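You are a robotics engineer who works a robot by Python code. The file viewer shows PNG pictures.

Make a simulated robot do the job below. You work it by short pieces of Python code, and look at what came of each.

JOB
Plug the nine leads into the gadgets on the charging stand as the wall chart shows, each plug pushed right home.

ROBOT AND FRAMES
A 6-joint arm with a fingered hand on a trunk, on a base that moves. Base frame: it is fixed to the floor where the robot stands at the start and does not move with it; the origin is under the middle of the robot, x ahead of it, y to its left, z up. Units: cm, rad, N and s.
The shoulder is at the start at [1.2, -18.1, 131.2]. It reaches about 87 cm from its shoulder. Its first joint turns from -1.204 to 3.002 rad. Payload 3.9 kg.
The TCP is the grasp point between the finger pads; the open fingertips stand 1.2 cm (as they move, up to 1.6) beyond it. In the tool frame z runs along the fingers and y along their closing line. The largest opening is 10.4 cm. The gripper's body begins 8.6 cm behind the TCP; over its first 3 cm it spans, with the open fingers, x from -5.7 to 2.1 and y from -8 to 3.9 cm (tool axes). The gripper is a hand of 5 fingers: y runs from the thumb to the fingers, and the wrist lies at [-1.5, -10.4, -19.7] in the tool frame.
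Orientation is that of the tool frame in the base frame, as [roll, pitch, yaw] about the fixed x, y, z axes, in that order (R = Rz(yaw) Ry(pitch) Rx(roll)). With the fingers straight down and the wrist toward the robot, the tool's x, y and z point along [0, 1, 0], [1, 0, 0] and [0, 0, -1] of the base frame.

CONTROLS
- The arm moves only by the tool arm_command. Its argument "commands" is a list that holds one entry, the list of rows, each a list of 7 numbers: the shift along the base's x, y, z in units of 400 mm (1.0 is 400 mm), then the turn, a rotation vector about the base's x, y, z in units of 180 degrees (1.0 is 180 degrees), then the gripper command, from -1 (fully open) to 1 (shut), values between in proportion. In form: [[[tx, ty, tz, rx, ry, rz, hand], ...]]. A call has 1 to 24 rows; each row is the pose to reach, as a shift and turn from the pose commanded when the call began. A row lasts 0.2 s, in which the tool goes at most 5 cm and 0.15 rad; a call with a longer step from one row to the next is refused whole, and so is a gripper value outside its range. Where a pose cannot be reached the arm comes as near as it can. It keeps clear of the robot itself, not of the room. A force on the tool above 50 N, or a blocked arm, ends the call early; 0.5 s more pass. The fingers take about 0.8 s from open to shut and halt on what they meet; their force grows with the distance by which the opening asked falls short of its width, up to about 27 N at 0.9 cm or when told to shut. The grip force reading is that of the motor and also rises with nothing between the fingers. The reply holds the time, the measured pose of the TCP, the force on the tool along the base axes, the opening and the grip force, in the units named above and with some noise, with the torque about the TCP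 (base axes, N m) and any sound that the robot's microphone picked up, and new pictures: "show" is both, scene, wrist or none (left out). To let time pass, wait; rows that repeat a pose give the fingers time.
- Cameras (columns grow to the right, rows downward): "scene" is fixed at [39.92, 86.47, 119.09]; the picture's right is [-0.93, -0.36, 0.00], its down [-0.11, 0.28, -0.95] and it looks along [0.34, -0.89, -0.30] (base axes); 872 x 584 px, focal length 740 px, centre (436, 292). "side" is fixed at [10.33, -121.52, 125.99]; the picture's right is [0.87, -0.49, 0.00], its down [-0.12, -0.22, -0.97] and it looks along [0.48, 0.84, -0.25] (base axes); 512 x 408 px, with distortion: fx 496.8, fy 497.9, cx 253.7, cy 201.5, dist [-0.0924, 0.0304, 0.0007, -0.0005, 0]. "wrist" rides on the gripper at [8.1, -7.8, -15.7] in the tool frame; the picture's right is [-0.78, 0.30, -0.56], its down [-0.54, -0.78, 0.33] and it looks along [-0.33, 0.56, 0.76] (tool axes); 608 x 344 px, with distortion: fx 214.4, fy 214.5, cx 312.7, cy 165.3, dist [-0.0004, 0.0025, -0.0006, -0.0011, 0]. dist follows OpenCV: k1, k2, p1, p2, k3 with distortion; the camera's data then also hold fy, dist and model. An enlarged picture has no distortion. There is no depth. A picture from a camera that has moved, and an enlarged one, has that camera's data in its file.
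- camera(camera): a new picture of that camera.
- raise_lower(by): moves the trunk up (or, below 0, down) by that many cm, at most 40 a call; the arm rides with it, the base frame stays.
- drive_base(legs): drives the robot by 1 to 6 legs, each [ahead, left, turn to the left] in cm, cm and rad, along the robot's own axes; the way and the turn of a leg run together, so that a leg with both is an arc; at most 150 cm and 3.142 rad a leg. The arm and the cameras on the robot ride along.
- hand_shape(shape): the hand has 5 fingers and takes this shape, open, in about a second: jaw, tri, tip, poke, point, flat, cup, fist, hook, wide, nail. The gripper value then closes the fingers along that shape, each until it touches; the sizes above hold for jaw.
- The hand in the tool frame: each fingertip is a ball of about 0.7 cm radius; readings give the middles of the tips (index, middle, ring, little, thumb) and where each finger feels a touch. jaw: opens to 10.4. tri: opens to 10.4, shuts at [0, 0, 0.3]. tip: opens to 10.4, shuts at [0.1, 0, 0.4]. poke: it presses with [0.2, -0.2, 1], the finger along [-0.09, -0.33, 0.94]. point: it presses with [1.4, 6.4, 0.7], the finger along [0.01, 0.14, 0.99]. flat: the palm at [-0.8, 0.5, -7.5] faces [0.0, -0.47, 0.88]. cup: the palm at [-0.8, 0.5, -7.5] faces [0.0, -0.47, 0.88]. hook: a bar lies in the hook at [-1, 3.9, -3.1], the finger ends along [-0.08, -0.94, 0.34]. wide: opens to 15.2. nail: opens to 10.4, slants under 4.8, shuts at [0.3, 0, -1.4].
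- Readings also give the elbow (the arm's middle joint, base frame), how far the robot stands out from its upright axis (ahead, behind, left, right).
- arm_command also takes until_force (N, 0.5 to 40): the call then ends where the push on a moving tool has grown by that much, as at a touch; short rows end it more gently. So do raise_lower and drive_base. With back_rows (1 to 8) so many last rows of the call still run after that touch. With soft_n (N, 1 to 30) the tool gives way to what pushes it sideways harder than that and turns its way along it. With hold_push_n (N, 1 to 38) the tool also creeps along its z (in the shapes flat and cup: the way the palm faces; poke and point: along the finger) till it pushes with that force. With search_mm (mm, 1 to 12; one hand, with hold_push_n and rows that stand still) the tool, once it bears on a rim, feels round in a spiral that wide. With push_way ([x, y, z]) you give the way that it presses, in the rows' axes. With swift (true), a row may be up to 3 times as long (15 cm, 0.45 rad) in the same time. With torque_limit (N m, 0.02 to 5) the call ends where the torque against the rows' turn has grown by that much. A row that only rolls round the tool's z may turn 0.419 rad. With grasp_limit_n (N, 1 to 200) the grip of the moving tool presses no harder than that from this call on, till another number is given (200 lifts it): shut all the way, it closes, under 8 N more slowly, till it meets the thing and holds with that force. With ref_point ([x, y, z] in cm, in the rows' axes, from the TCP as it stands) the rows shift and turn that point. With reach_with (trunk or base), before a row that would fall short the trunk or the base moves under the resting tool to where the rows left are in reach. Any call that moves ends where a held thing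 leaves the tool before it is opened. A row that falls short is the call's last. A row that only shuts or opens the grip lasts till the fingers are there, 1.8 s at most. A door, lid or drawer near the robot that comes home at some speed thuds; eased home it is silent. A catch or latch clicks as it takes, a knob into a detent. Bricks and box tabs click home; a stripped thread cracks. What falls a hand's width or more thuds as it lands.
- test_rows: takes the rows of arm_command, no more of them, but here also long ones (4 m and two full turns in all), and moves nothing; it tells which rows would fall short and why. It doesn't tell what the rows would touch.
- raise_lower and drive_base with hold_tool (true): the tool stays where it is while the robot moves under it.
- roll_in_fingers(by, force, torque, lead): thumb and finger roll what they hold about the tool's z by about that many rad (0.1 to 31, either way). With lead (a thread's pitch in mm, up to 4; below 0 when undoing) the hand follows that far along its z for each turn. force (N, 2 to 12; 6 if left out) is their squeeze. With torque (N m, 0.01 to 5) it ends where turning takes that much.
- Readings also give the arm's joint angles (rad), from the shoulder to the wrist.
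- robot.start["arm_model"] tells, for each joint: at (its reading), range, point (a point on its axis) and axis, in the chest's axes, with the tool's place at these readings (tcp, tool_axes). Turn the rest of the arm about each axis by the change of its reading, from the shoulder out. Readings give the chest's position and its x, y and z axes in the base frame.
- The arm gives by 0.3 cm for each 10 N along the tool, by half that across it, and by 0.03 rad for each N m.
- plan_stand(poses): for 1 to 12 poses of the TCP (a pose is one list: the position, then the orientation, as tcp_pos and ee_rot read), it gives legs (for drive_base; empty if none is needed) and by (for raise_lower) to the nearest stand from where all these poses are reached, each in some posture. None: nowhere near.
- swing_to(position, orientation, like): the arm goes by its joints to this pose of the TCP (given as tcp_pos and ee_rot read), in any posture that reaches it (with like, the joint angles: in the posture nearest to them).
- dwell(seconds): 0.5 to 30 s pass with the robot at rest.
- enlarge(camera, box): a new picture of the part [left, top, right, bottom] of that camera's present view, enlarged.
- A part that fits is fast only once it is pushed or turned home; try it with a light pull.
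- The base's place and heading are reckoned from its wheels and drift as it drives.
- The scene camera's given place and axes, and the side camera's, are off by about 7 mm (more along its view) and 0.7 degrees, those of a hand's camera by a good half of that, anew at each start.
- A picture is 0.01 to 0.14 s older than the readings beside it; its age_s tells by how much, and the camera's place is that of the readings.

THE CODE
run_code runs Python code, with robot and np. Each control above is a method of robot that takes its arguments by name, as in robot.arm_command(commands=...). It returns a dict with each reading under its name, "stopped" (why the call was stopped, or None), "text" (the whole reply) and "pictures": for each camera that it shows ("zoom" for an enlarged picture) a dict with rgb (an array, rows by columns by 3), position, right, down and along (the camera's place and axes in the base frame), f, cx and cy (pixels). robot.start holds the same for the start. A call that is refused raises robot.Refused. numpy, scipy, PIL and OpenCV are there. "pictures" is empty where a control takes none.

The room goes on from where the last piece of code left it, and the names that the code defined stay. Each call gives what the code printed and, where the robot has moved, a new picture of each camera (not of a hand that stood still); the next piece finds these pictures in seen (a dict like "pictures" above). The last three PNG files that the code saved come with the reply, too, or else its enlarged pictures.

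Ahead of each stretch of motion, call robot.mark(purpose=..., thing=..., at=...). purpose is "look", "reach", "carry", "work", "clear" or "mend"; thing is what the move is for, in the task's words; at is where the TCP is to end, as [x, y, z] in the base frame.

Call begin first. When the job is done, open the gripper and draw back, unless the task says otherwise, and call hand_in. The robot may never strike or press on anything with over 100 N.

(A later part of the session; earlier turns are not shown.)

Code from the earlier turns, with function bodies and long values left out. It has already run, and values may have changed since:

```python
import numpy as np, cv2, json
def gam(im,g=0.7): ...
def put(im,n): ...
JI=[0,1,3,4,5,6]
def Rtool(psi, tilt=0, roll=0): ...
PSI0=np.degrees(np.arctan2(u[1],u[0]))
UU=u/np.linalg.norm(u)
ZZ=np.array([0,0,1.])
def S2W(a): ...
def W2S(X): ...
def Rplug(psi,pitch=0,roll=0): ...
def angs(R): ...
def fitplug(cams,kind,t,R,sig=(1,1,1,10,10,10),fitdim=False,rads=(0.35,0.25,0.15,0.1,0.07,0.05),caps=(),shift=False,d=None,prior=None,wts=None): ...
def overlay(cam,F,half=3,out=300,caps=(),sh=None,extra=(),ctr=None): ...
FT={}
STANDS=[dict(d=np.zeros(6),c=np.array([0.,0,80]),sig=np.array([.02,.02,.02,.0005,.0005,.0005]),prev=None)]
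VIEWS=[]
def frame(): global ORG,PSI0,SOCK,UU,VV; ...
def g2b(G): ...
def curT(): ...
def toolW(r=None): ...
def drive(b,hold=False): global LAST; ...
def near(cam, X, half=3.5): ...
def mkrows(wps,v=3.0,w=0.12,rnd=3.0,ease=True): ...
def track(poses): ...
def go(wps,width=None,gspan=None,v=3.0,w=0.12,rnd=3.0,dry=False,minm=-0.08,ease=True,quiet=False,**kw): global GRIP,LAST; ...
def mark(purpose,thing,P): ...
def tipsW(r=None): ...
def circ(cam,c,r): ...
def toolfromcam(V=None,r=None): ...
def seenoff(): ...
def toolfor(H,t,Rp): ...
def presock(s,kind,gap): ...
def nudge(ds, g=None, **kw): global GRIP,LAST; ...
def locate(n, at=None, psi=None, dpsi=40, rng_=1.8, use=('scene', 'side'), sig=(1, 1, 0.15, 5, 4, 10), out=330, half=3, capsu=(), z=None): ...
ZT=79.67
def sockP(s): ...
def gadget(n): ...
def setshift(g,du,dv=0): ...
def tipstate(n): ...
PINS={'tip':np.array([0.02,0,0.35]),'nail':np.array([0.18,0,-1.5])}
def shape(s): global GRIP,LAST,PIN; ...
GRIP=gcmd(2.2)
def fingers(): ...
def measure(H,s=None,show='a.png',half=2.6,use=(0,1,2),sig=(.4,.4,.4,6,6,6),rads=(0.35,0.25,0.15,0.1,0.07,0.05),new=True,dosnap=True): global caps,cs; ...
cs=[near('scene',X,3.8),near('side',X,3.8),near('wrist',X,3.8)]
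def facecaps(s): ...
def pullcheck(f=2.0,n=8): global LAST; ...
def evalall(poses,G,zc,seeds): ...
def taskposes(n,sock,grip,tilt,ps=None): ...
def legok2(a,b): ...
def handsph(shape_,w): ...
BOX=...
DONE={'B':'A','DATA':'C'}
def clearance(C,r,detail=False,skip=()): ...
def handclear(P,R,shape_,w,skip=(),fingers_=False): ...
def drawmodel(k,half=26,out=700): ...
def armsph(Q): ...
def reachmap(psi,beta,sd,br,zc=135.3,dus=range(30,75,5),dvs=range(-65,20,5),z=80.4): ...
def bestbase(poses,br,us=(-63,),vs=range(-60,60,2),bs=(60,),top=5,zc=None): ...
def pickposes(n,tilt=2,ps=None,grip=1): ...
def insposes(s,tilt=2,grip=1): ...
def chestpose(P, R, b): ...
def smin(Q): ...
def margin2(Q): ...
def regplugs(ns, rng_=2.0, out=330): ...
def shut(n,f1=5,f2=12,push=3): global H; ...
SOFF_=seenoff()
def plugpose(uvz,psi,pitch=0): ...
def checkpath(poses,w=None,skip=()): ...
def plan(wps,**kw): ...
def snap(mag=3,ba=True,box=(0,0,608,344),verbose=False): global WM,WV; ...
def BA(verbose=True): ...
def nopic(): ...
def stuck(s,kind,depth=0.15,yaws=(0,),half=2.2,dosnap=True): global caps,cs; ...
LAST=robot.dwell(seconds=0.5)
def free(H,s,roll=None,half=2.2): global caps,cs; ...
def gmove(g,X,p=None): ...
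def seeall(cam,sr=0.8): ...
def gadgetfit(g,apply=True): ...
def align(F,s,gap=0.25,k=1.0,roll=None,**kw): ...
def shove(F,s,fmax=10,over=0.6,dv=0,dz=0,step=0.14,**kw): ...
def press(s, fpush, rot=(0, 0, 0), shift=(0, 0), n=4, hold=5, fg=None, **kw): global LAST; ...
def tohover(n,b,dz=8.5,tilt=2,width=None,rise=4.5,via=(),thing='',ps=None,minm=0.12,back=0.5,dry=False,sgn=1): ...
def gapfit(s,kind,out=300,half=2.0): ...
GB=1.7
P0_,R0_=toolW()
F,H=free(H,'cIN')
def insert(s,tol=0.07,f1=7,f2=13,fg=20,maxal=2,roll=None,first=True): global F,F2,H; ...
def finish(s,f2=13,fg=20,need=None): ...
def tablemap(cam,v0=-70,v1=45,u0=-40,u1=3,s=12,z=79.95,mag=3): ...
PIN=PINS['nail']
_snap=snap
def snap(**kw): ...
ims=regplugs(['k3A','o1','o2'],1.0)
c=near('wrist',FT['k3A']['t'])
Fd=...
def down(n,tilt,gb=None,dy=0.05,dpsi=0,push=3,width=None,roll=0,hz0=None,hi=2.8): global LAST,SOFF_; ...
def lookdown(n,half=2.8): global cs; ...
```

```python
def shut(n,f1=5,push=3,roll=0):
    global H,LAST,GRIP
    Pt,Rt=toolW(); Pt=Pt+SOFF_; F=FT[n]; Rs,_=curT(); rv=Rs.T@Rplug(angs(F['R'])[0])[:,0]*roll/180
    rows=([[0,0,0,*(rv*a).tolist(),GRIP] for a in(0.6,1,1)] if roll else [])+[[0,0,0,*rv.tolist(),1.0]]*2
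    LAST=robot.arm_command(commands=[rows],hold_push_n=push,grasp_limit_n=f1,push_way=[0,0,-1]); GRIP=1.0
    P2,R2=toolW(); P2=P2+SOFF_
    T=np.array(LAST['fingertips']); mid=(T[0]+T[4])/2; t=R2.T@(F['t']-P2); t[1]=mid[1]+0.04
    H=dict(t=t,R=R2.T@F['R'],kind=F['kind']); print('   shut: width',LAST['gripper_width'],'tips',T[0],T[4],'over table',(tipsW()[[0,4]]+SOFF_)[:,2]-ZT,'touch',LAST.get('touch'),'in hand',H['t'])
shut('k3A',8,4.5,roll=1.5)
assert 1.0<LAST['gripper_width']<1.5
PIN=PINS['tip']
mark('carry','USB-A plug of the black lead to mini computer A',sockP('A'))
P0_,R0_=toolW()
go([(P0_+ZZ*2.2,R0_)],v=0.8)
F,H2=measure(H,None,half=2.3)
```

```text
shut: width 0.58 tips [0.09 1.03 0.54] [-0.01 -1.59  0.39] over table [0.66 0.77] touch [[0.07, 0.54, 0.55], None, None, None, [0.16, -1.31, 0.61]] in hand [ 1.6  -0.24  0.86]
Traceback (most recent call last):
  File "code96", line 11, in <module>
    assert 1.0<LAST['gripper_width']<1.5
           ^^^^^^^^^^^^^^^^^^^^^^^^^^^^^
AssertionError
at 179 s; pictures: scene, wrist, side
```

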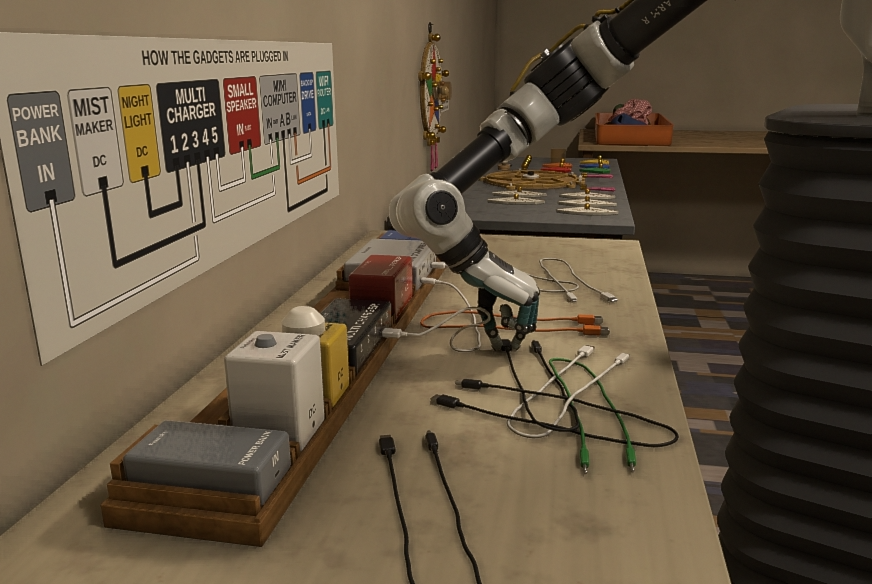

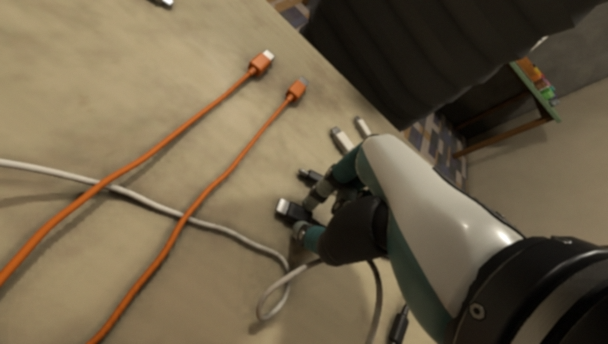

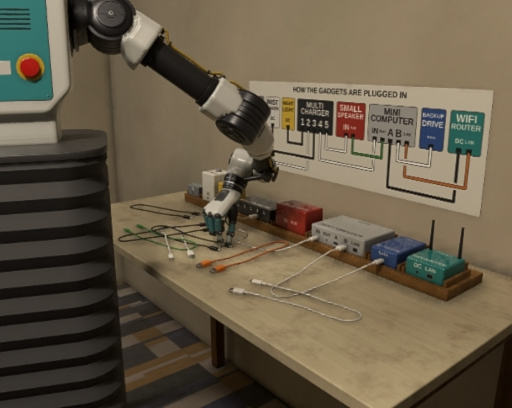

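```python
print(DONE, {k:np.round(W2S(v),2) for k,v in SOCK.items()})
```

```text
{'B': 'A', 'DATA': 'C', 'c4': 'A', 'cIN': 'C'} {'bank': array([ 0.06, 32.98, 83.65]), 'mist': array([ 0.05, 23.46, 83.65]), 'light': array([ 0.04, 14.27, 83.66]), 'c1': array([-0.06,  6.22, 83.67]), 'c2': array([-0.07,  3.1 , 83.68]), 'c3': array([-0.07,  0.  , 83.68]), 'c4': array([-0.07, -3.11, 83.68]), 'c5': array([-0.08, -6.19, 83.67]), 'spIN': array([  0.01, -15.54,  83.67]), 'AUX': array([  0.01, -18.67,  83.67]), 'cIN': array([ -0.07, -28.01,  83.67]), 'OUT': array([ -0.05, -31.12,  83.66]), 'A': array([ -0.03, -34.23,  83.66]), 'B': array([ -0.  , -37.35,  83.67]), 'LAN': array([  0.03, -40.46,  83.67]), 'DATA': array([ -0.11, -48.83,  83.67]), 'rDC': array([ -0.03, -57.92,  83.66]), 'rLAN': array([ -0.02, -61.05,  83.65])}
at 179 s; pictures: none, as the robot has not moved
```

```python
mark('carry','black lead: USB-A plug to computer A',toolfor(H,presock('A','A',0.8),Rplug(PSI0))[0])
P,R=toolW()
nudge([ZZ*z for z in(0.3,0.8,1.5,2.3,3.0,3.5)],grasp_limit_n=11)
F,H=measure(H)
print(LAST['fingertips'][0],LAST['fingertips'][4],LAST['gripper_width'],LAST['finger_force'])
```

```text
tcp [-16.76  -9.71  84.22] force u,v,z [ 0.13  0.19 -0.  ] width 0.37 grip 11.6 None ['touch: [[0.08, 0.59, 0.55], -, -, -, [0.0, -1.01, 0.41]]']
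few landmarks []
plug [-16.19 -11.36  83.55] yaw,pitch,roll [-77.37   0.77  -0.72] q [0.92, 0.79, 0.9] | in hand [ 1.74 -0.26  0.87] moved [ 0.14 -0.02  0.01] [-0.05 -0.86  2.27]
[0.09, 1.03, 0.54] [-0.01, -1.48, 0.47] 0.37 11.6
at 181 s; pictures: scene, wrist, side, a.png
```

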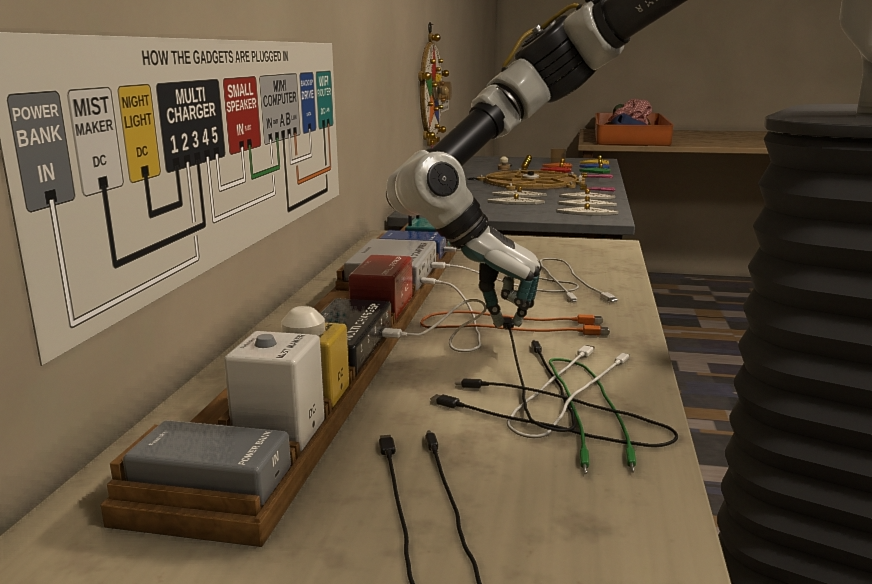

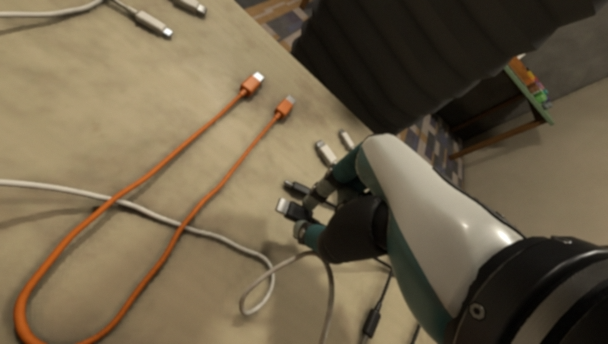

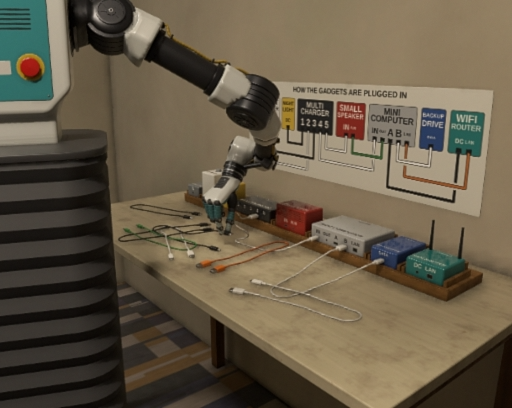

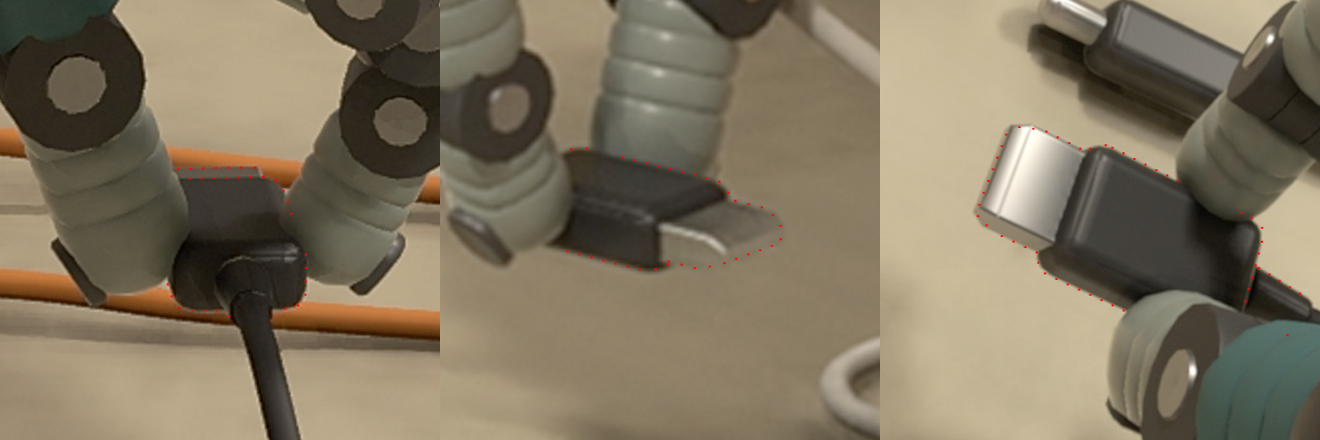

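```python
im=tablemap('scene'); put(im,'a.png'); print(im.shape)
```

```text
(516, 1380, 3)
at 181 s; pictures: a.png
```

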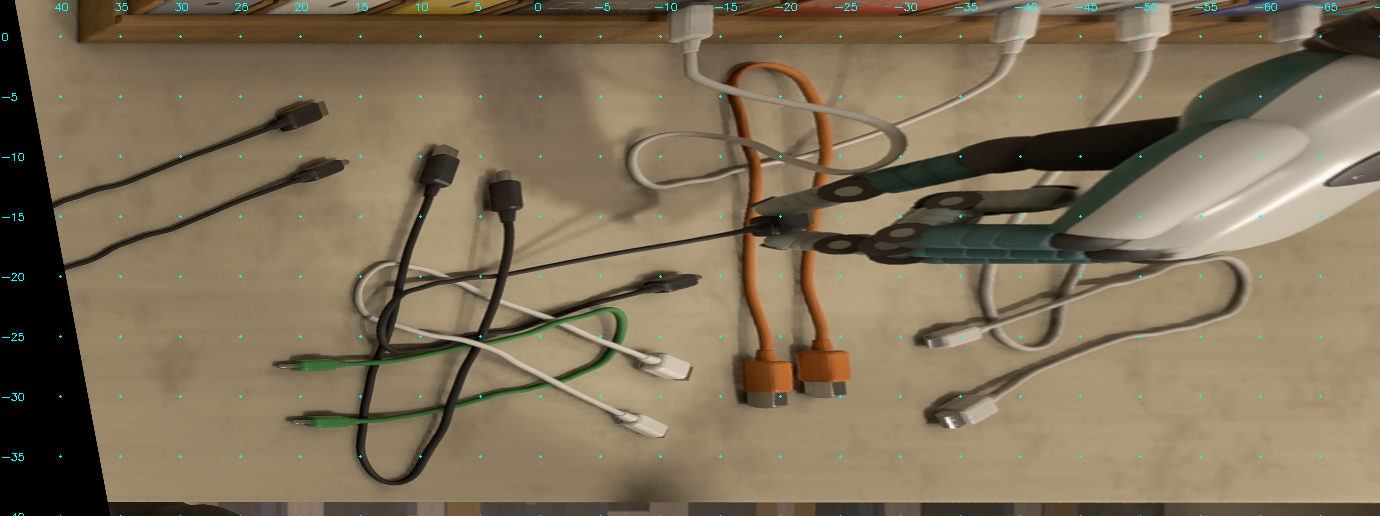

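```python
im=tablemap('scene',v0=-15,v1=25,u0=-40,u1=-8,s=32,mag=6); put(im,'a.png')
c=near('scene',S2W([-24,7,80]),11); im2=gam(c['rgb'],0.7); print(im2.shape); put(cv2.resize(im2,None,fx=1200/im2.shape[1],fy=1200/im2.shape[1]),'b.png')
```

```text
(1102, 1110, 3)
at 181 s; pictures: a.png, b.png
```

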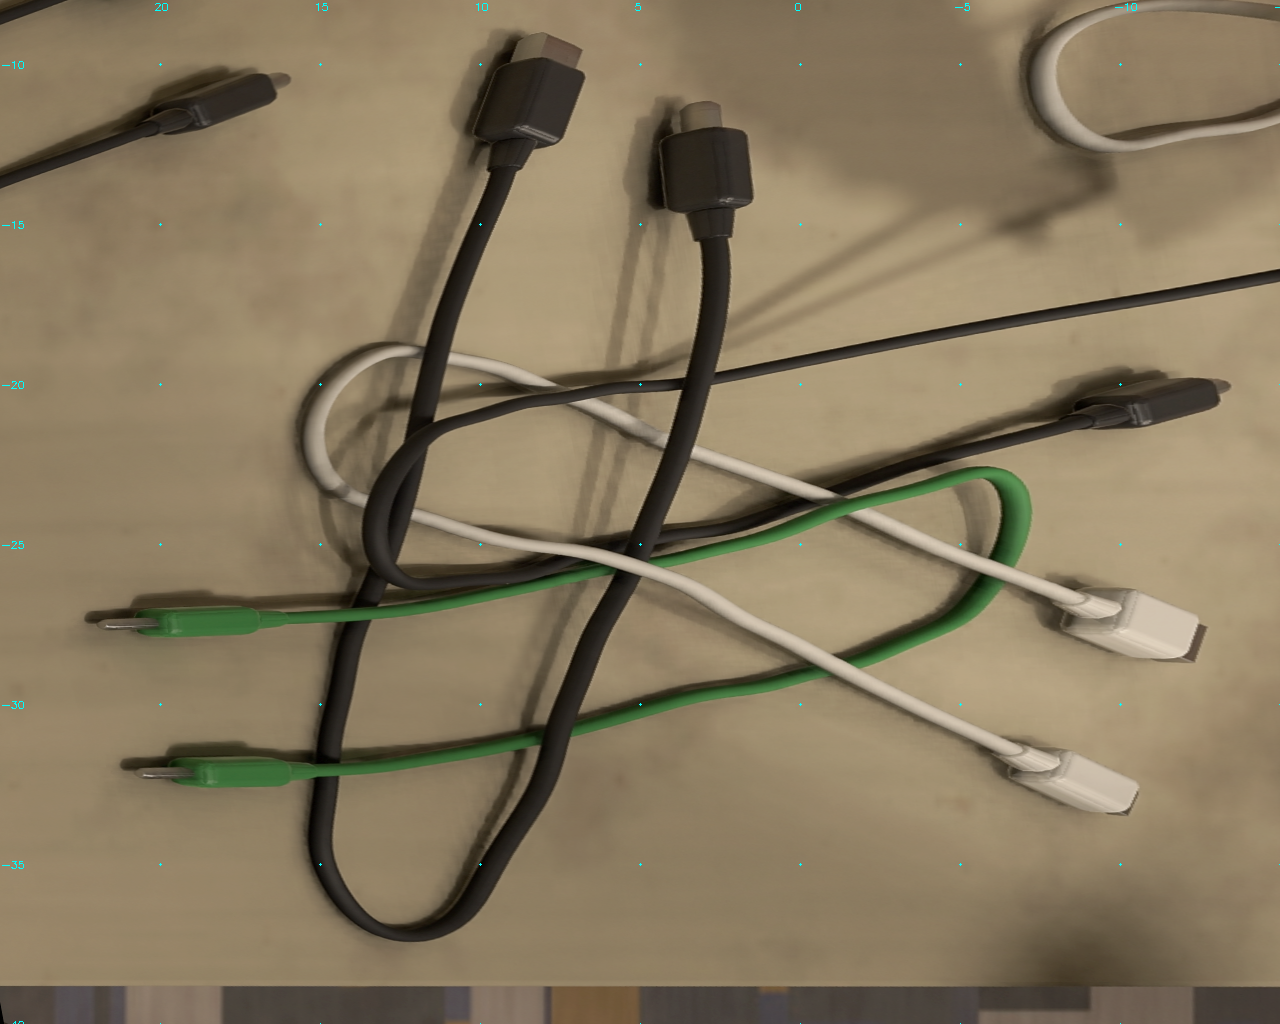

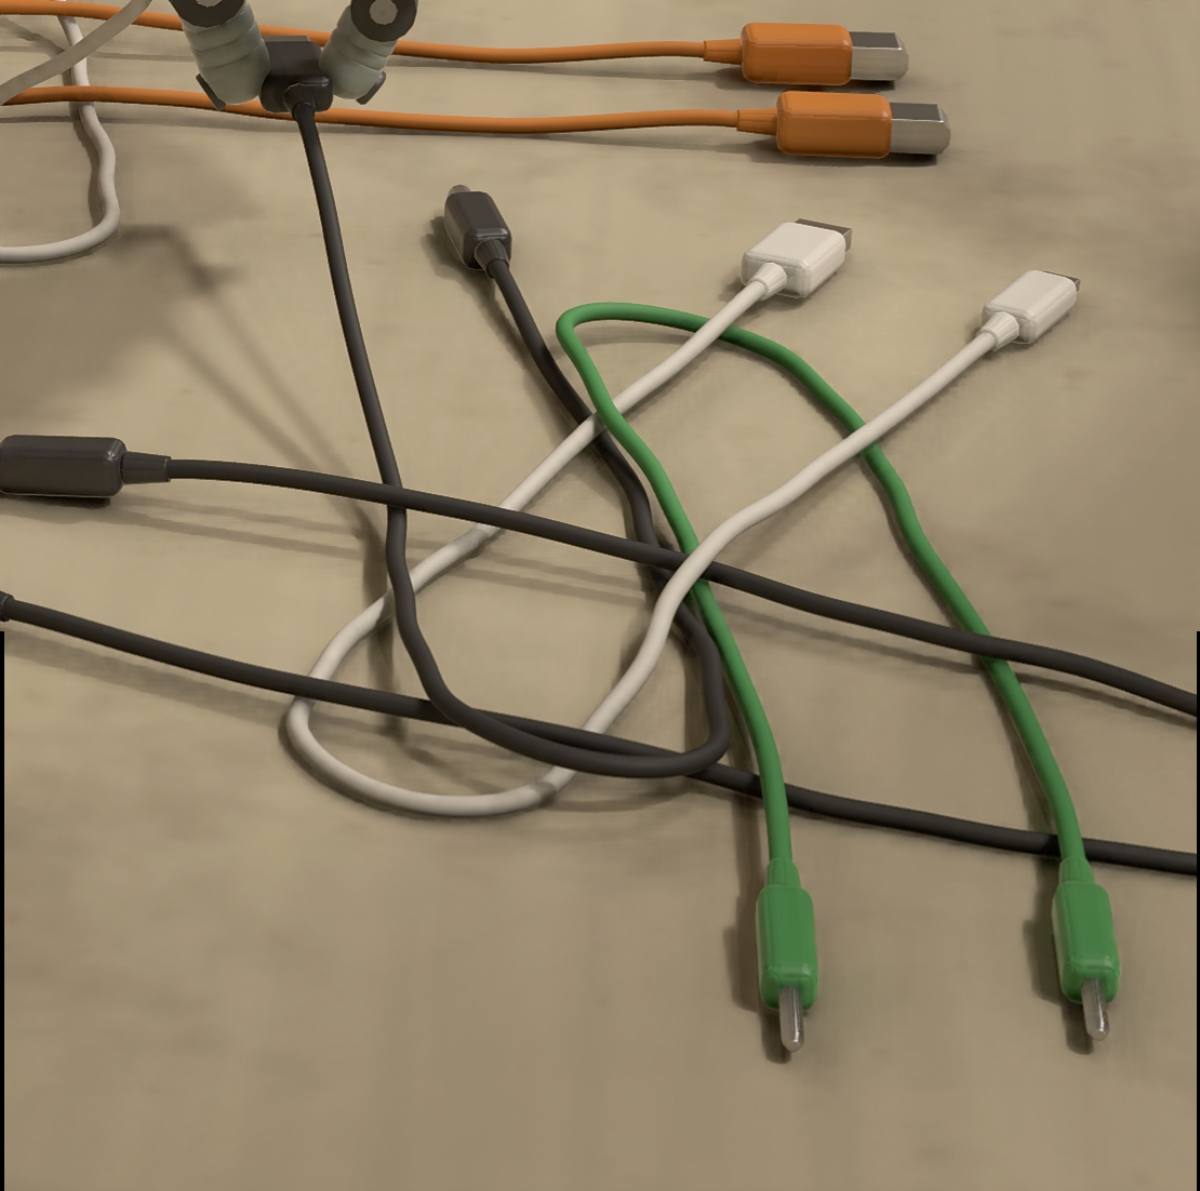

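```python
print(np.round(BOX,1))
for n in('k1A','k1B'):
    F_=FT[n]; ps=angs(F_['R'])[0]; t0=F_['t'].copy(); t0[2]=ZT+0.8; h=Rplug(ps)[:,0]
    print(n,W2S(F_['t']),ps-PSI0)
    for tilt in(-20,-10,0,10,20):
        row=[]
        for dp in(-30,-15,0,15,30,45):
            for roll in(0,):
                R=Rtool(ps+dp,tilt,roll); P=t0-h*GB-R@PIN; row.append(handclear(P,R,'tip',2.6)[:2])
        print(tilt,row)
    for roll in(-10,-5,5,10):
        R=Rtool(ps,0,roll); P=t0-h*GB-R@PIN; print('roll',roll,handclear(P,R,'tip',2.6))
nopic()
```

```text
[[   0.    12.4   29.6   36.4   86.1]
 [   0.     7.4   20.1   26.9   92.1]
 [   3.     6.    22.    25.    93.6]
 [   0.     7.    10.9   17.7   90.1]
 [   1.     6.2   11.7   16.9   93.2]
 [   0.     8.3   -8.4    8.4   86.3]
 [   0.     7.   -23.   -11.    89.1]
 [   0.    12.   -42.7  -25.4   86.7]
 [   0.    11.5  -52.2  -45.3   86.1]
 [   0.     8.7  -64.2  -54.6   86.3]
 [   7.4    8.6  -56.4  -55.2   93.4]
 [   7.4    8.6  -63.6  -62.4   93.4]
 [  -0.5   15.   -66.    39.    82.5]
 [  23.8   40.  -200.   200.   300. ]]
k1A [-6.38 19.23 80.11] -68.77938860453246
-20 [(-0.7, 4), (-0.95, 4), (-1.72, 4), (-1.37, 1), (-1.11, 1), (-1.09, 2)]
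-10 [(-0.29, 1), (-0.61, 1), (-0.52, 1), (-0.13, 1), (0.22, 2), (-0.43, 2)]
0 [(-0.75, 1), (-0.46, 1), (0.15, 1), (0.93, 1), (1.22, 2), (1.22, 2)]
10 [(-1.3, 1), (-0.47, 1), (0.38, 1), (1.72, 1), (2.44, -1), (2.44, -1)]
20 [(-1.94, 1), (-0.61, 1), (1.1, 1), (2.34, -1), (2.34, -1), (2.34, -1)]
roll -10 (-2.17, 1, [-1.5, -5.2, -12.7])
roll -5 (-1.01, 1, [-1.5, -5.2, -12.7])
roll 5 (1.29, 1, [-1.5, -5.2, -12.7])
roll 10 (1.85, -1, [0.1, 3.4, -2.1])
k1B [-10.88  17.53  80.16] -69.03585621736042
-20 [(2.3, -1), (1.5, 4), (-0.73, 4), (-2.2, 4), (-2.15, 4), (-1.24, 2)]
-10 [(2.41, 4), (2.3, 4), (0.14, 4), (-0.07, 4), (0.44, 4), (-0.14, 2)]
0 [(2.2, 1), (2.42, 1), (2.09, 4), (1.78, 4), (2.47, -1), (2.47, -1)]
10 [(1.51, 1), (2.32, 1), (2.44, -1), (2.44, -1), (2.44, -1), (2.44, -1)]
20 [(0.58, 1), (1.72, 1), (2.34, -1), (2.34, -1), (2.34, -1), (2.34, -1)]
roll -10 (-0.04, 4, [8.3, -8.1, -16.2])
roll -5 (0.92, 4, [8.3, -8.1, -16.2])
roll 5 (2.17, -1, [0.1, 3.4, -2.1])
roll 10 (1.85, -1, [0.1, 3.4, -2.1])
at 181 s; pictures: z.png
```

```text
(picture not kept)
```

```python
def insH(s,H=None):
    H=H or globals()['H']; k=H['kind']; Rp=Rplug(PSI0)
    return [toolfor(H,presock(s,k,1.5)+ZZ*0.5,Rp),toolfor(H,SOCK[s]+UU*0.4,Rp),toolfor(H,SOCK[s]-UU*0.5+ZZ*4,Rp)]
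def pk(n,tilt=2,dp=0,roll=0,hz=6):
    F_=FT[n]; ps=angs(F_['R'])[0]; t0=F_['t'].copy(); t0[2]=ZT+0.8; R=Rtool(ps+dp,tilt,roll); P=t0-Rplug(ps)[:,0]*GB-R@PIN; return [(P+ZZ*hz,R),(P,R)]
print('c3 only'); o=bestbase(insH('c3'),'B',us=(-62,-64,-66),vs=range(-10,26,2),bs=(69,))
print('k1A only'); o=bestbase(pk('k1A',10,8,2),'B',us=(-62,-64,-66),vs=range(0,36,2),bs=(69,))
print('both'); o=bestbase(insH('c3')+pk('k1A',10,8,2),'B',us=(-62,-64,-66),vs=range(-10,26,2),bs=(60,69,78))
print(handclear(*insH('c3')[1],'tip',1.5,fingers_=True),handclear(*insH('c3')[1],'tip',2.1,fingers_=True))
nopic()
```

```text
c3 only
   [-66.  10.  69.] 0.47 [-0.45  1.2   1.21 -2.2   1.52 -0.56] [-0.52  1.33  1.21 -2.05  1.48 -0.57]
   [-62.   8.  69.] 0.42 [-0.48  1.18  1.37 -2.21  1.57 -0.43] [-0.57  1.34  1.37 -2.04  1.52 -0.42]
   [-66.   8.  69.] 0.41 [-0.35  1.15  1.21 -2.28  1.59 -0.58] [-0.4   1.26  1.21 -2.16  1.58 -0.59]
   [-64.   8.  69.] 0.41 [-0.42  1.17  1.29 -2.24  1.58 -0.5 ] [-0.49  1.3   1.29 -2.09  1.55 -0.5 ]
   [-64.  10.  69.] 0.38 [-0.52  1.22  1.29 -2.16  1.5  -0.49] [-0.63  1.38  1.3  -1.98  1.43 -0.48]
k1A only
   [-66.  28.  69.] 0.23 [-0.19  1.1   0.95 -1.93  1.77  0.16] [-0.01  0.95  0.72 -2.18  1.71  0.03]
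   [-66.  26.  69.] 0.19 [-0.1   1.06  0.94 -2.01  1.81  0.17] [ 0.06  0.92  0.7  -2.24  1.74  0.04]
   [-64.  24.  69.] 0.17 [-0.11  1.04  1.02 -2.    1.83  0.26] [ 0.03  0.9   0.8  -2.22  1.77  0.13]
   [-66.  24.  69.] 0.14 [-0.02  1.03  0.92 -2.08  1.86  0.17] [ 0.13  0.89  0.67 -2.3   1.76  0.04]
   [-62.  22.  69.] 0.14 [-0.1   1.01  1.1  -2.01  1.86  0.33] [ 0.02  0.87  0.89 -2.21  1.79  0.21]
both
   [-66.  24.  60.] 0.01 [-0.61  1.28  1.16 -2.13  1.3  -0.71] [ 0.42  0.74  0.57 -2.63  1.81 -0.04]
(0.01, 16, [0.0, 1.4, 0.4]) (-0.29, 16, [0.0, 1.8, 0.4])
at 181 s; pictures: z.png
```

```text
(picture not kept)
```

```python
def carryplan(s,b,mid,via=(),via2=(),gap=0.8,w=1.2):
    # mid: plug pose (uvz,psi) right after the drive ; via: plug poses before it, in the world as the base stands now ; via2: after the drive
    bb=g2b(b)[0]; k=H['kind']
    w1=[plugpose(*x) for x in via]+[chestpose(*plugpose(*mid),bb)]
    w2=[plugpose(*x) for x in via2]+[toolfor(H,presock(s,k,gap),Rplug(PSI0))]
    print('before the drive the plug is at',W2S(w1[-1][0]+w1[-1][1]@H['t']))
    plan(w1,w=w)
    ms,qs=track(mkrows(w1+[chestpose(P,R,bb) for P,R in w2]+[chestpose(*insH(s)[1],bb)],2.0,0.12,2.5)); print('whole margin',ms.min().round(2),'at',ms.argmin(),'of',len(ms),'end',ms[-1].round(2),qs[-1][JI])
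    return w1,w2,bb
w1,w2,bb=carryplan('c3',(-65,9,69),((-15.5,0.5,85),-40),via2=[((-6,0,84.2),-4)])
nopic()
```

```text
before the drive the plug is at [-15.08 -16.15  85.  ]
   rows 8 margin 0.37 at 2 arm clear 8.8 hand clear (6.01, -1, [0.1, 2.7, -2.1]) at 0 end q [-0.62  1.22  1.48 -1.75  1.57  0.24]
whole margin 0.37 at 2 of 16 end 0.43 [-0.34  1.15  1.16 -2.28  1.57 -0.62]
at 181 s; pictures: z.png
```

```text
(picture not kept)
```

```python
w1,w2,bb=carryplan('c3',(-65,9,69),((-15.3,2.5,84.6),-40),via2=[((-6,0.2,84.1),-4)])
mark('carry','black lead: USB-A plug to charger 3',w2[-1][0])
go(w1,v=2.0,w=0.12,quiet=True); assert not LAST['stopped']
drive(bb)
F,H=measure(H)
```

```text
before the drive the plug is at [-14.86 -14.15  84.6 ]
   rows 8 margin 0.31 at 5 arm clear 8.8 hand clear (5.99, -1, [0.1, 2.7, -2.1]) at 0 end q [-0.49  1.12  1.45 -1.85  1.68  0.24]
whole margin 0.3 at 7 of 16 end 0.43 [-0.34  1.15  1.16 -2.28  1.57 -0.62]
   off target [-0.04  0.1   0.01] [-0.09 -0.22 -0.06]
{'clock': 184.9, 'stopped': None, 'tcp_pos': [63.82, 4.31, 85.84], 'ft_force': [0.4, 1.0, 0.0], 'moment': [-0.01, -0.02, 0.02], 'gripper_width': 0.36, 'finger_force': 10.6, 'joint angles': [-0.499, 1.134, 0.0, 1.471, -1.843, 1.676, 0.26]} tips [0.09, 1.03, 0.54] [-0.06, -1.46, 0.31]
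    ['touch: [[0.05, 0.57, 0.45], -, -, -, [0.03, -1.04, 0.44]]']
base [-63.96   9.19] 68.8
landmarks 3 err mrad [0.03 0.06] base [-63.89   9.1 ] 69.2 n [-0.02  0.01  0.02] [-0.01  0.01 -0.01]
plug [-14.98   2.84  84.6 ] yaw,pitch,roll [-38.95  -1.79   0.37] q [0.98, 0.86, 0.92] | in hand [ 1.73 -0.26  1.03] moved [-0.01  0.01  0.16] [0.39 1.94 0.8 ]
at 185 s; pictures: scene, wrist, side, a.png
```

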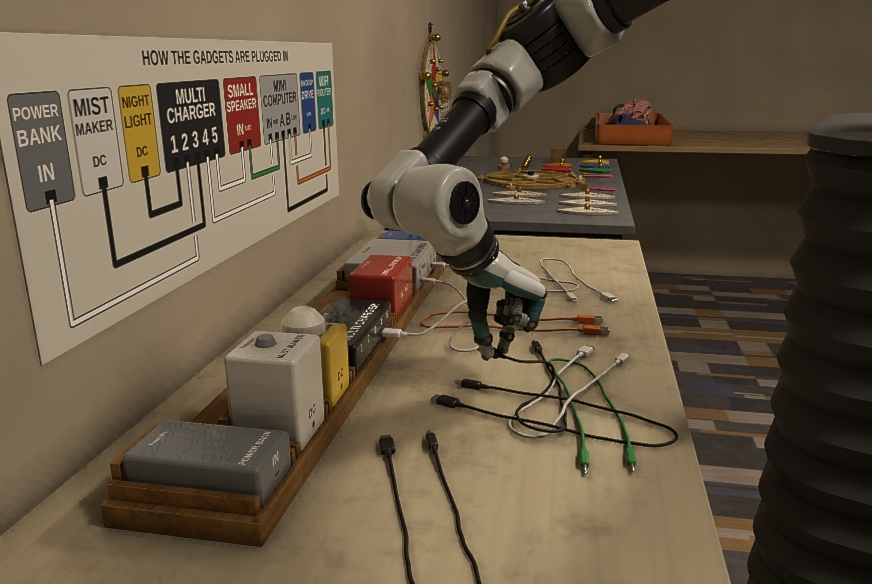

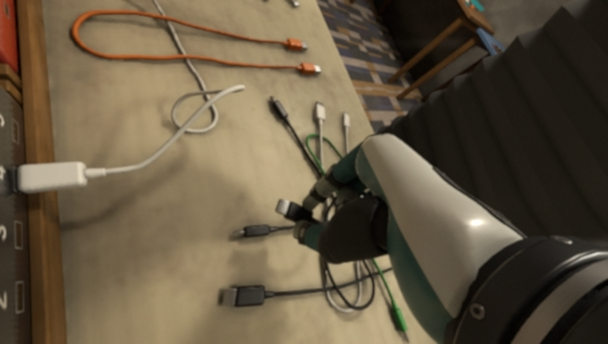

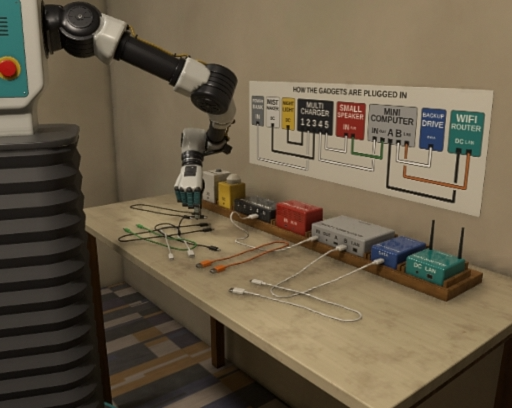

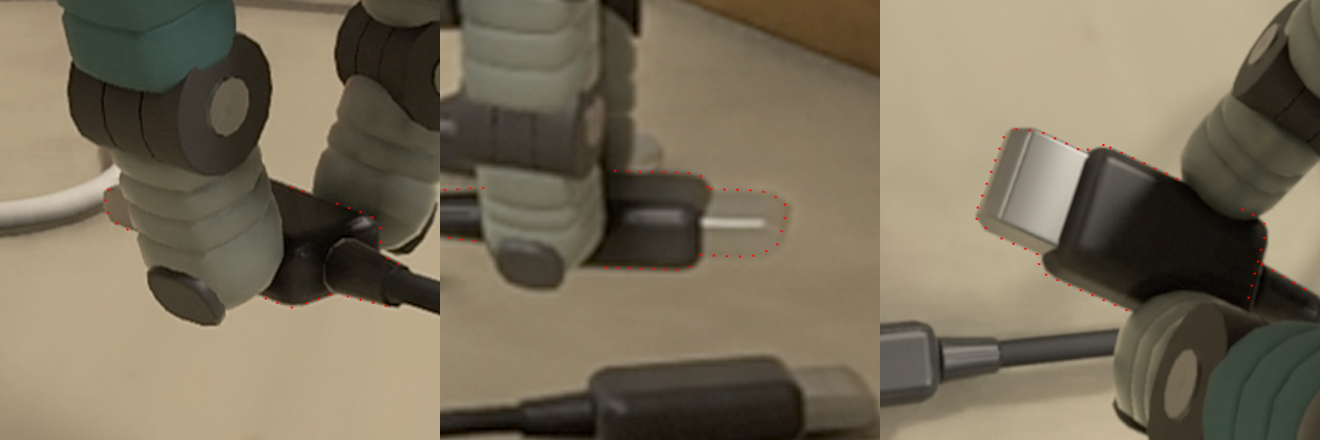

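```python
VIEWS.pop()
so=seenoff(); print(so)
w2=[plugpose((-6,0.2,84.1),-4),toolfor(H,presock('c3','A',0.8),Rplug(PSI0))]; w2=[(P-so,R) for P,R in w2]
plan(w2,w=1.0)
go(w2,v=1.8,w=0.11,quiet=True); assert not LAST['stopped']
F,H=free(H,'c3')
```

```text
[-0.    0.07  0.1 ]
   rows 10 margin 0.31 at 1 arm clear 8.2 hand clear (0.74, 16, [0.0, 1.2, 0.4]) at 9 end q [-0.45  1.18  1.28 -2.24  1.55 -0.47]
   off target [-0.02  0.06 -0.06] [ 0.38  0.23 -0.22]
landmarks 8 err mrad [0.21 0.58] base [-63.89   9.35] 69.0 n [-0.01  0.01  0.02] [0.03 0.01 0.02]
TIP u,v,z [-0.82 -0.12  0.01] yaw,pitch,roll [-1.56  0.45  1.37] q [0.9, 0.34, 0.82] | in hand [ 1.73 -0.23  0.98] [ 1.74 -4.48  1.67]
at 187 s; pictures: scene, wrist, side, a.png
```

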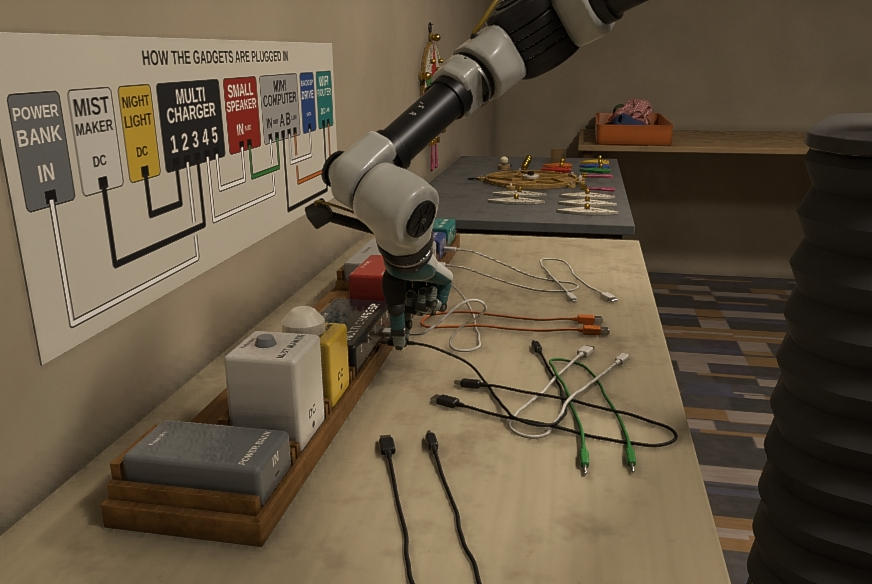

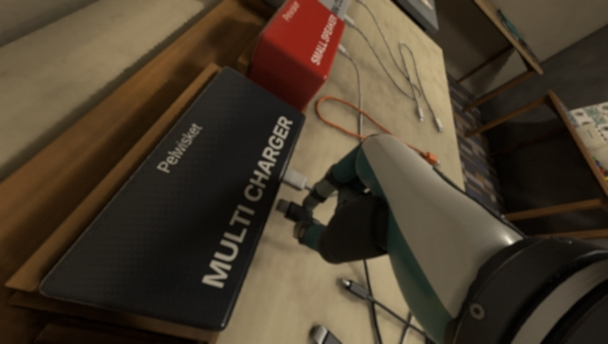

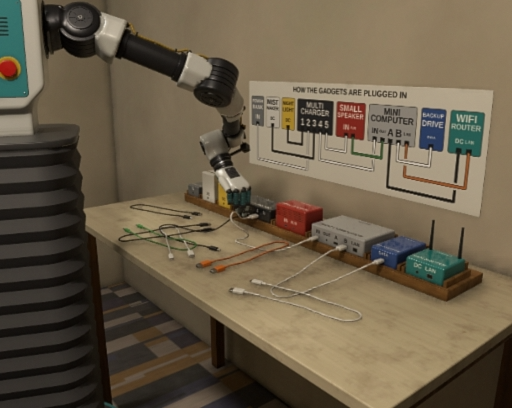

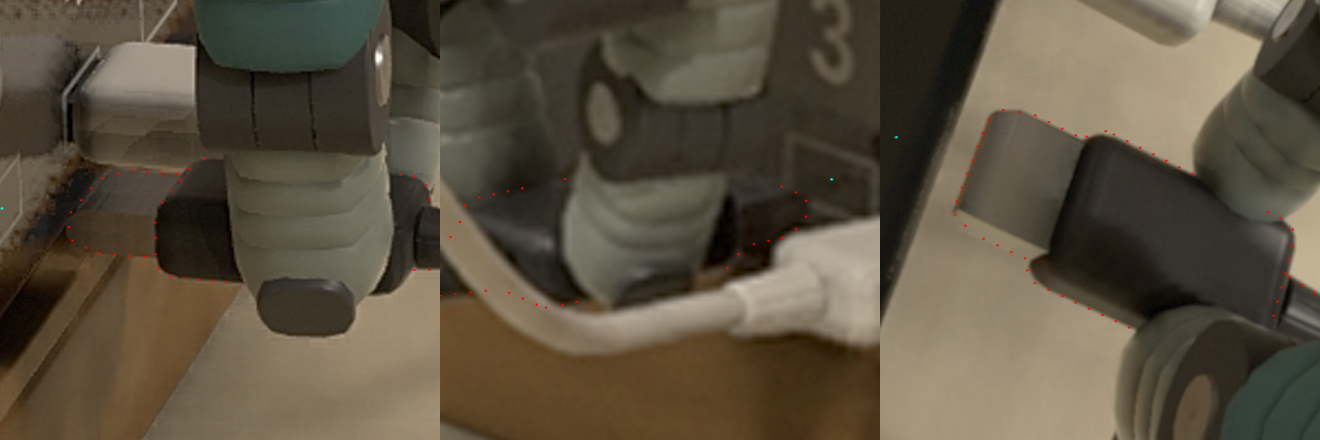

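```python
mark('work','push the black USB-A plug into charger 3',toolW()[0]+UU*1.7)
align(F,'c3',0.25,k=0.85); F,H=free(H,'c3')
```

```text
off target [-0.09 -0.11 -0.01] [-0.42 -0.28  0.08]
landmarks 9 err mrad [0.22 1.39] base [-63.92   9.26] 69.0 n [ 0.07 -0.05  0.03] [ 0.02 -0.01  0.02]
TIP u,v,z [-0.34 -0.    0.07] yaw,pitch,roll [ 0.09  0.47 -0.26] q [0.97, 0.32, 0.98] | in hand [ 1.72 -0.24  0.96] [ 2.09 -4.24  1.77]
at 188 s; pictures: scene, wrist, side, a.png
```

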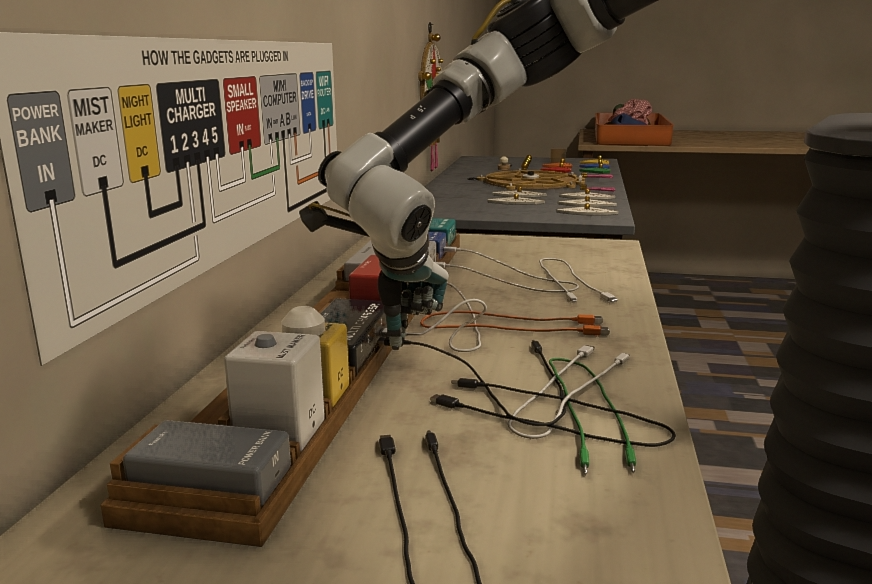

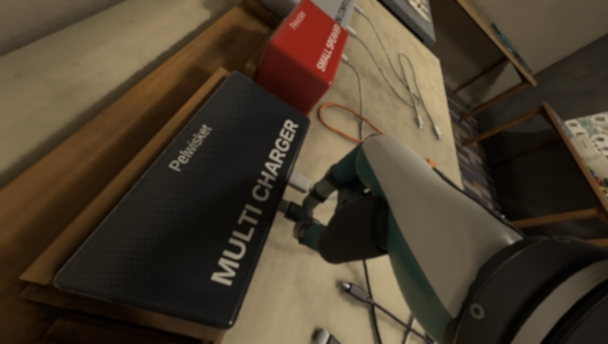

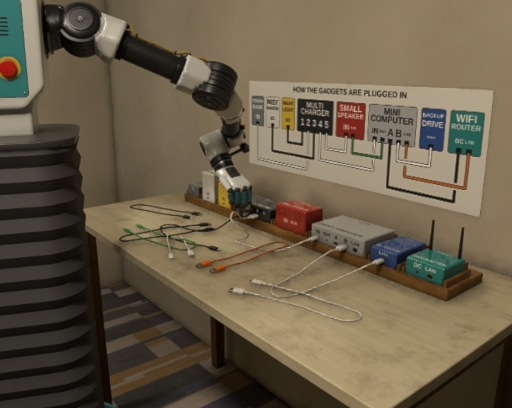

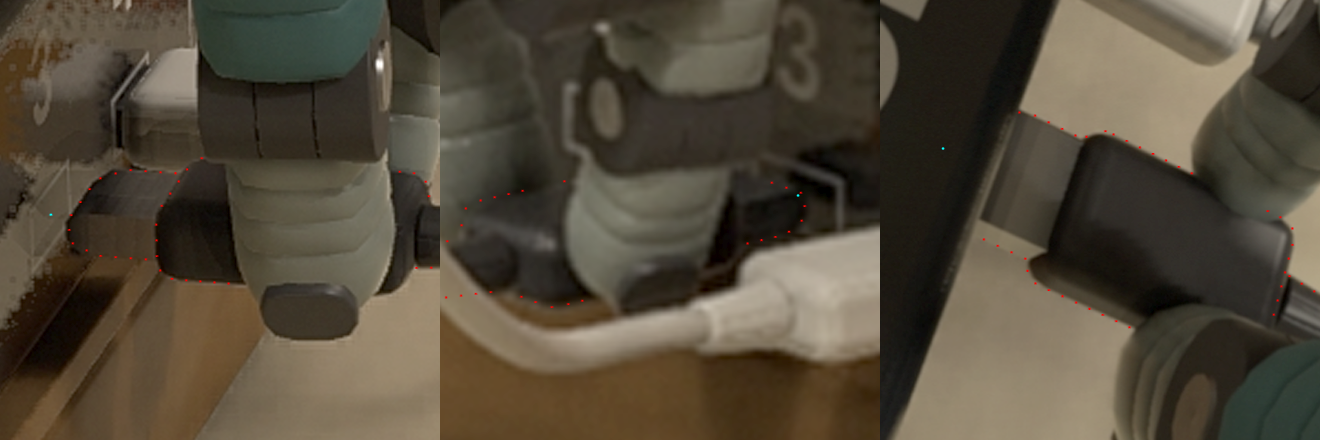

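```python
r=shove(F,'c3',fmax=7,over=0.2,dv=0.03); print(r)
F2=stuck('c3','A',yaws=(-4,0,4),depth=0.45)
```

```text
tcp [-2.11 -0.21 84.3 ] force u,v,z [-3.39  0.33  0.1 ] width 0.37 grip 11.1 stopped in row 11: the force on the tool changed by as much as was asked; the commanded pose now lies on the row's line, as far along as the tool got ['touch: [[0.05, 0.67, 0.48], -, -, -, [-0.09, -1.02, 0.38]]']
tool from home u,v,z [-0.14 -0.02 -0.08]
False
landmarks 10 err mrad [1.83 3.56] base [-64.03   9.07] 69.1 n [0.19 0.05 0.02] [ 0.02  0.02 -0.33]
shoulder [-0.32 -0.02 -0.06] yaw,pitch,roll [3.72 2.84 1.17] [0.94, 0.7, 0.68] tip [ 0.6   0.04 -0.01] in hand [ 1.85 -0.32  0.93] tips [0.09, 1.03, 0.54] [-0.17, -1.49, 0.42]
at 192 s; pictures: scene, wrist, side, a.png
```

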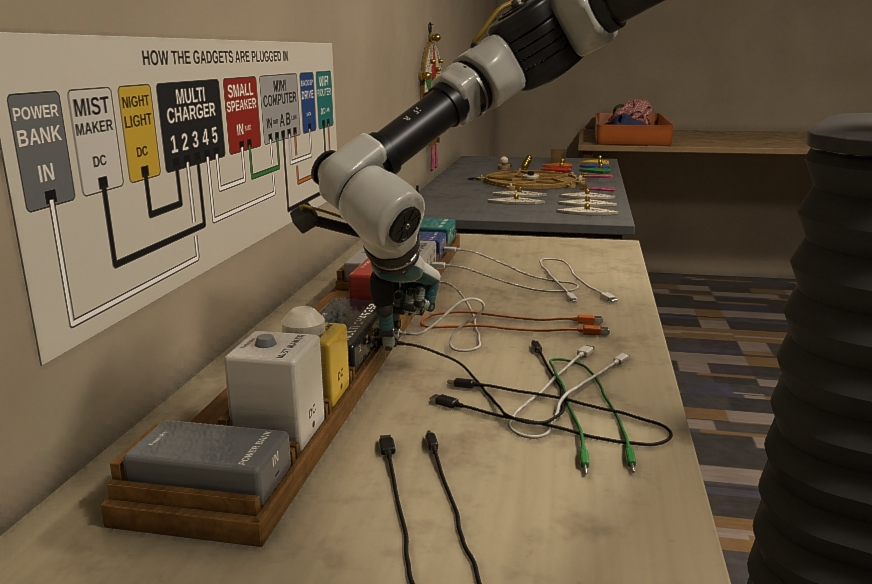

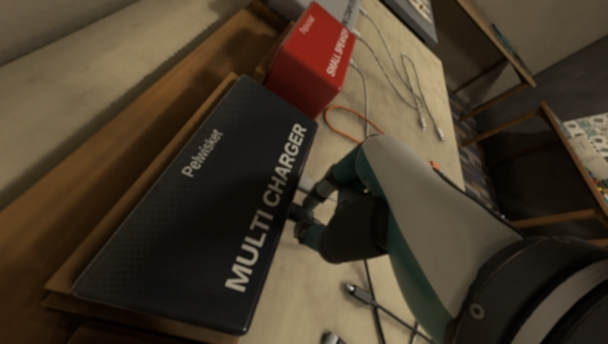

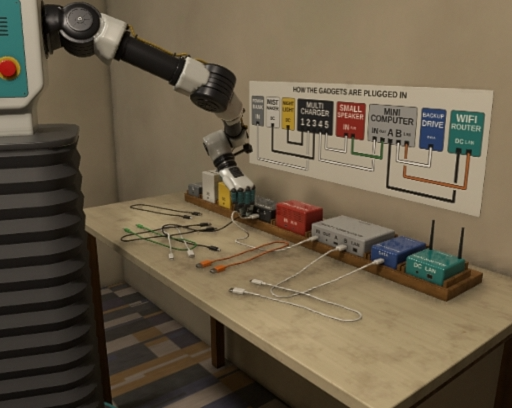

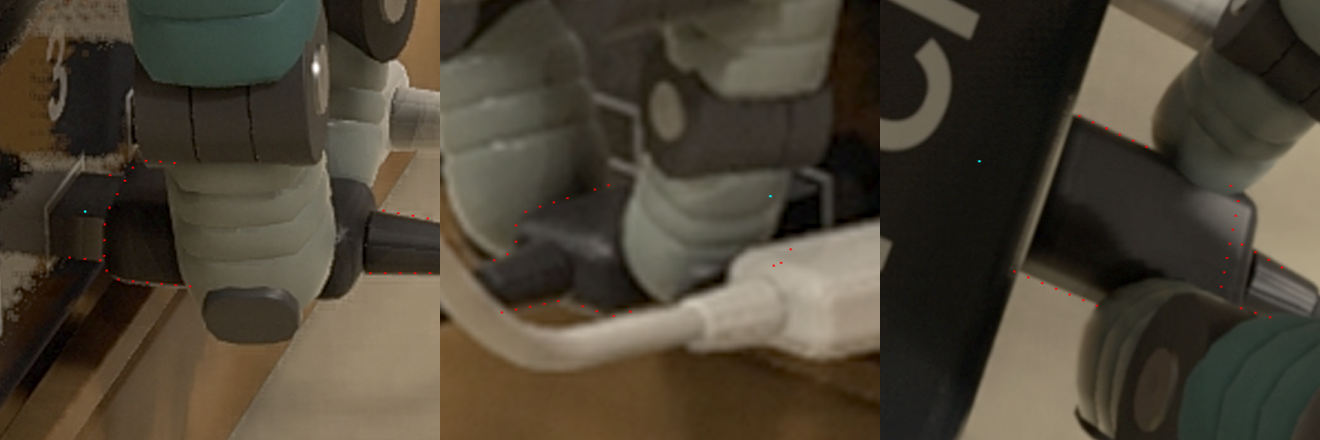

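```python
VIEWS.pop(); BA(False); gadgetfit('chg')
F2=stuck('c3','A',yaws=(-3,0,3),depth=0.45)
```

```text
chg shift [0.1  0.08] deg 0.0 seen [5, 6] res 2.0
landmarks 10 err mrad [0.26 1.27] base [-64.04   9.15] 69.1 n [0.09 0.   0.02] [ 0.   -0.05  0.03]
shoulder [-0.53 -0.02 -0.06] yaw,pitch,roll [2.81 2.61 1.3 ] [0.94, 0.6, 0.89] tip [ 0.38  0.02 -0.02] in hand [ 1.65 -0.31  0.87] tips [0.09, 1.03, 0.54] [-0.17, -1.49, 0.42]
at 192 s; pictures: a.png
```

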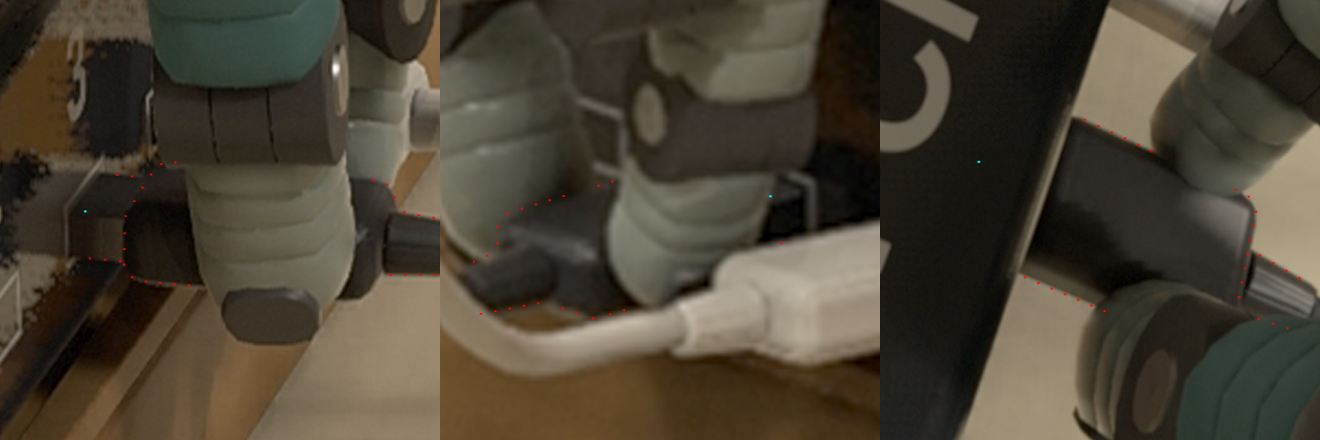

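```python
r=finish('c3',13,20); print(r)
F2=stuck('c3','A',yaws=(-3,0,3),depth=0.85)
```

```text
tcp [-1.73 -0.15 84.45] force u,v,z [-8.78  0.71  1.6 ] width 0.31 grip 20.0 None ['touch: [[0.07, 0.75, 0.48], -, -, -, [-0.05, -0.85, 0.45]]', 'heard: snap']
True
landmarks 10 err mrad [0.26 0.92] base [-64.04   9.13] 69.1 n [-0.01  0.04 -0.01] [ 0.01 -0.11 -0.01]
shoulder [-0.07  0.02  0.04] yaw,pitch,roll [3.65 1.33 0.72] [0.93, 0.73, 0.86] tip [0.85 0.08 0.06] in hand [ 1.51 -0.35  0.8 ] tips [0.09, 1.03, 0.54] [-0.23, -1.37, 0.37]
at 194 s; pictures: scene, wrist, side, a.png
```

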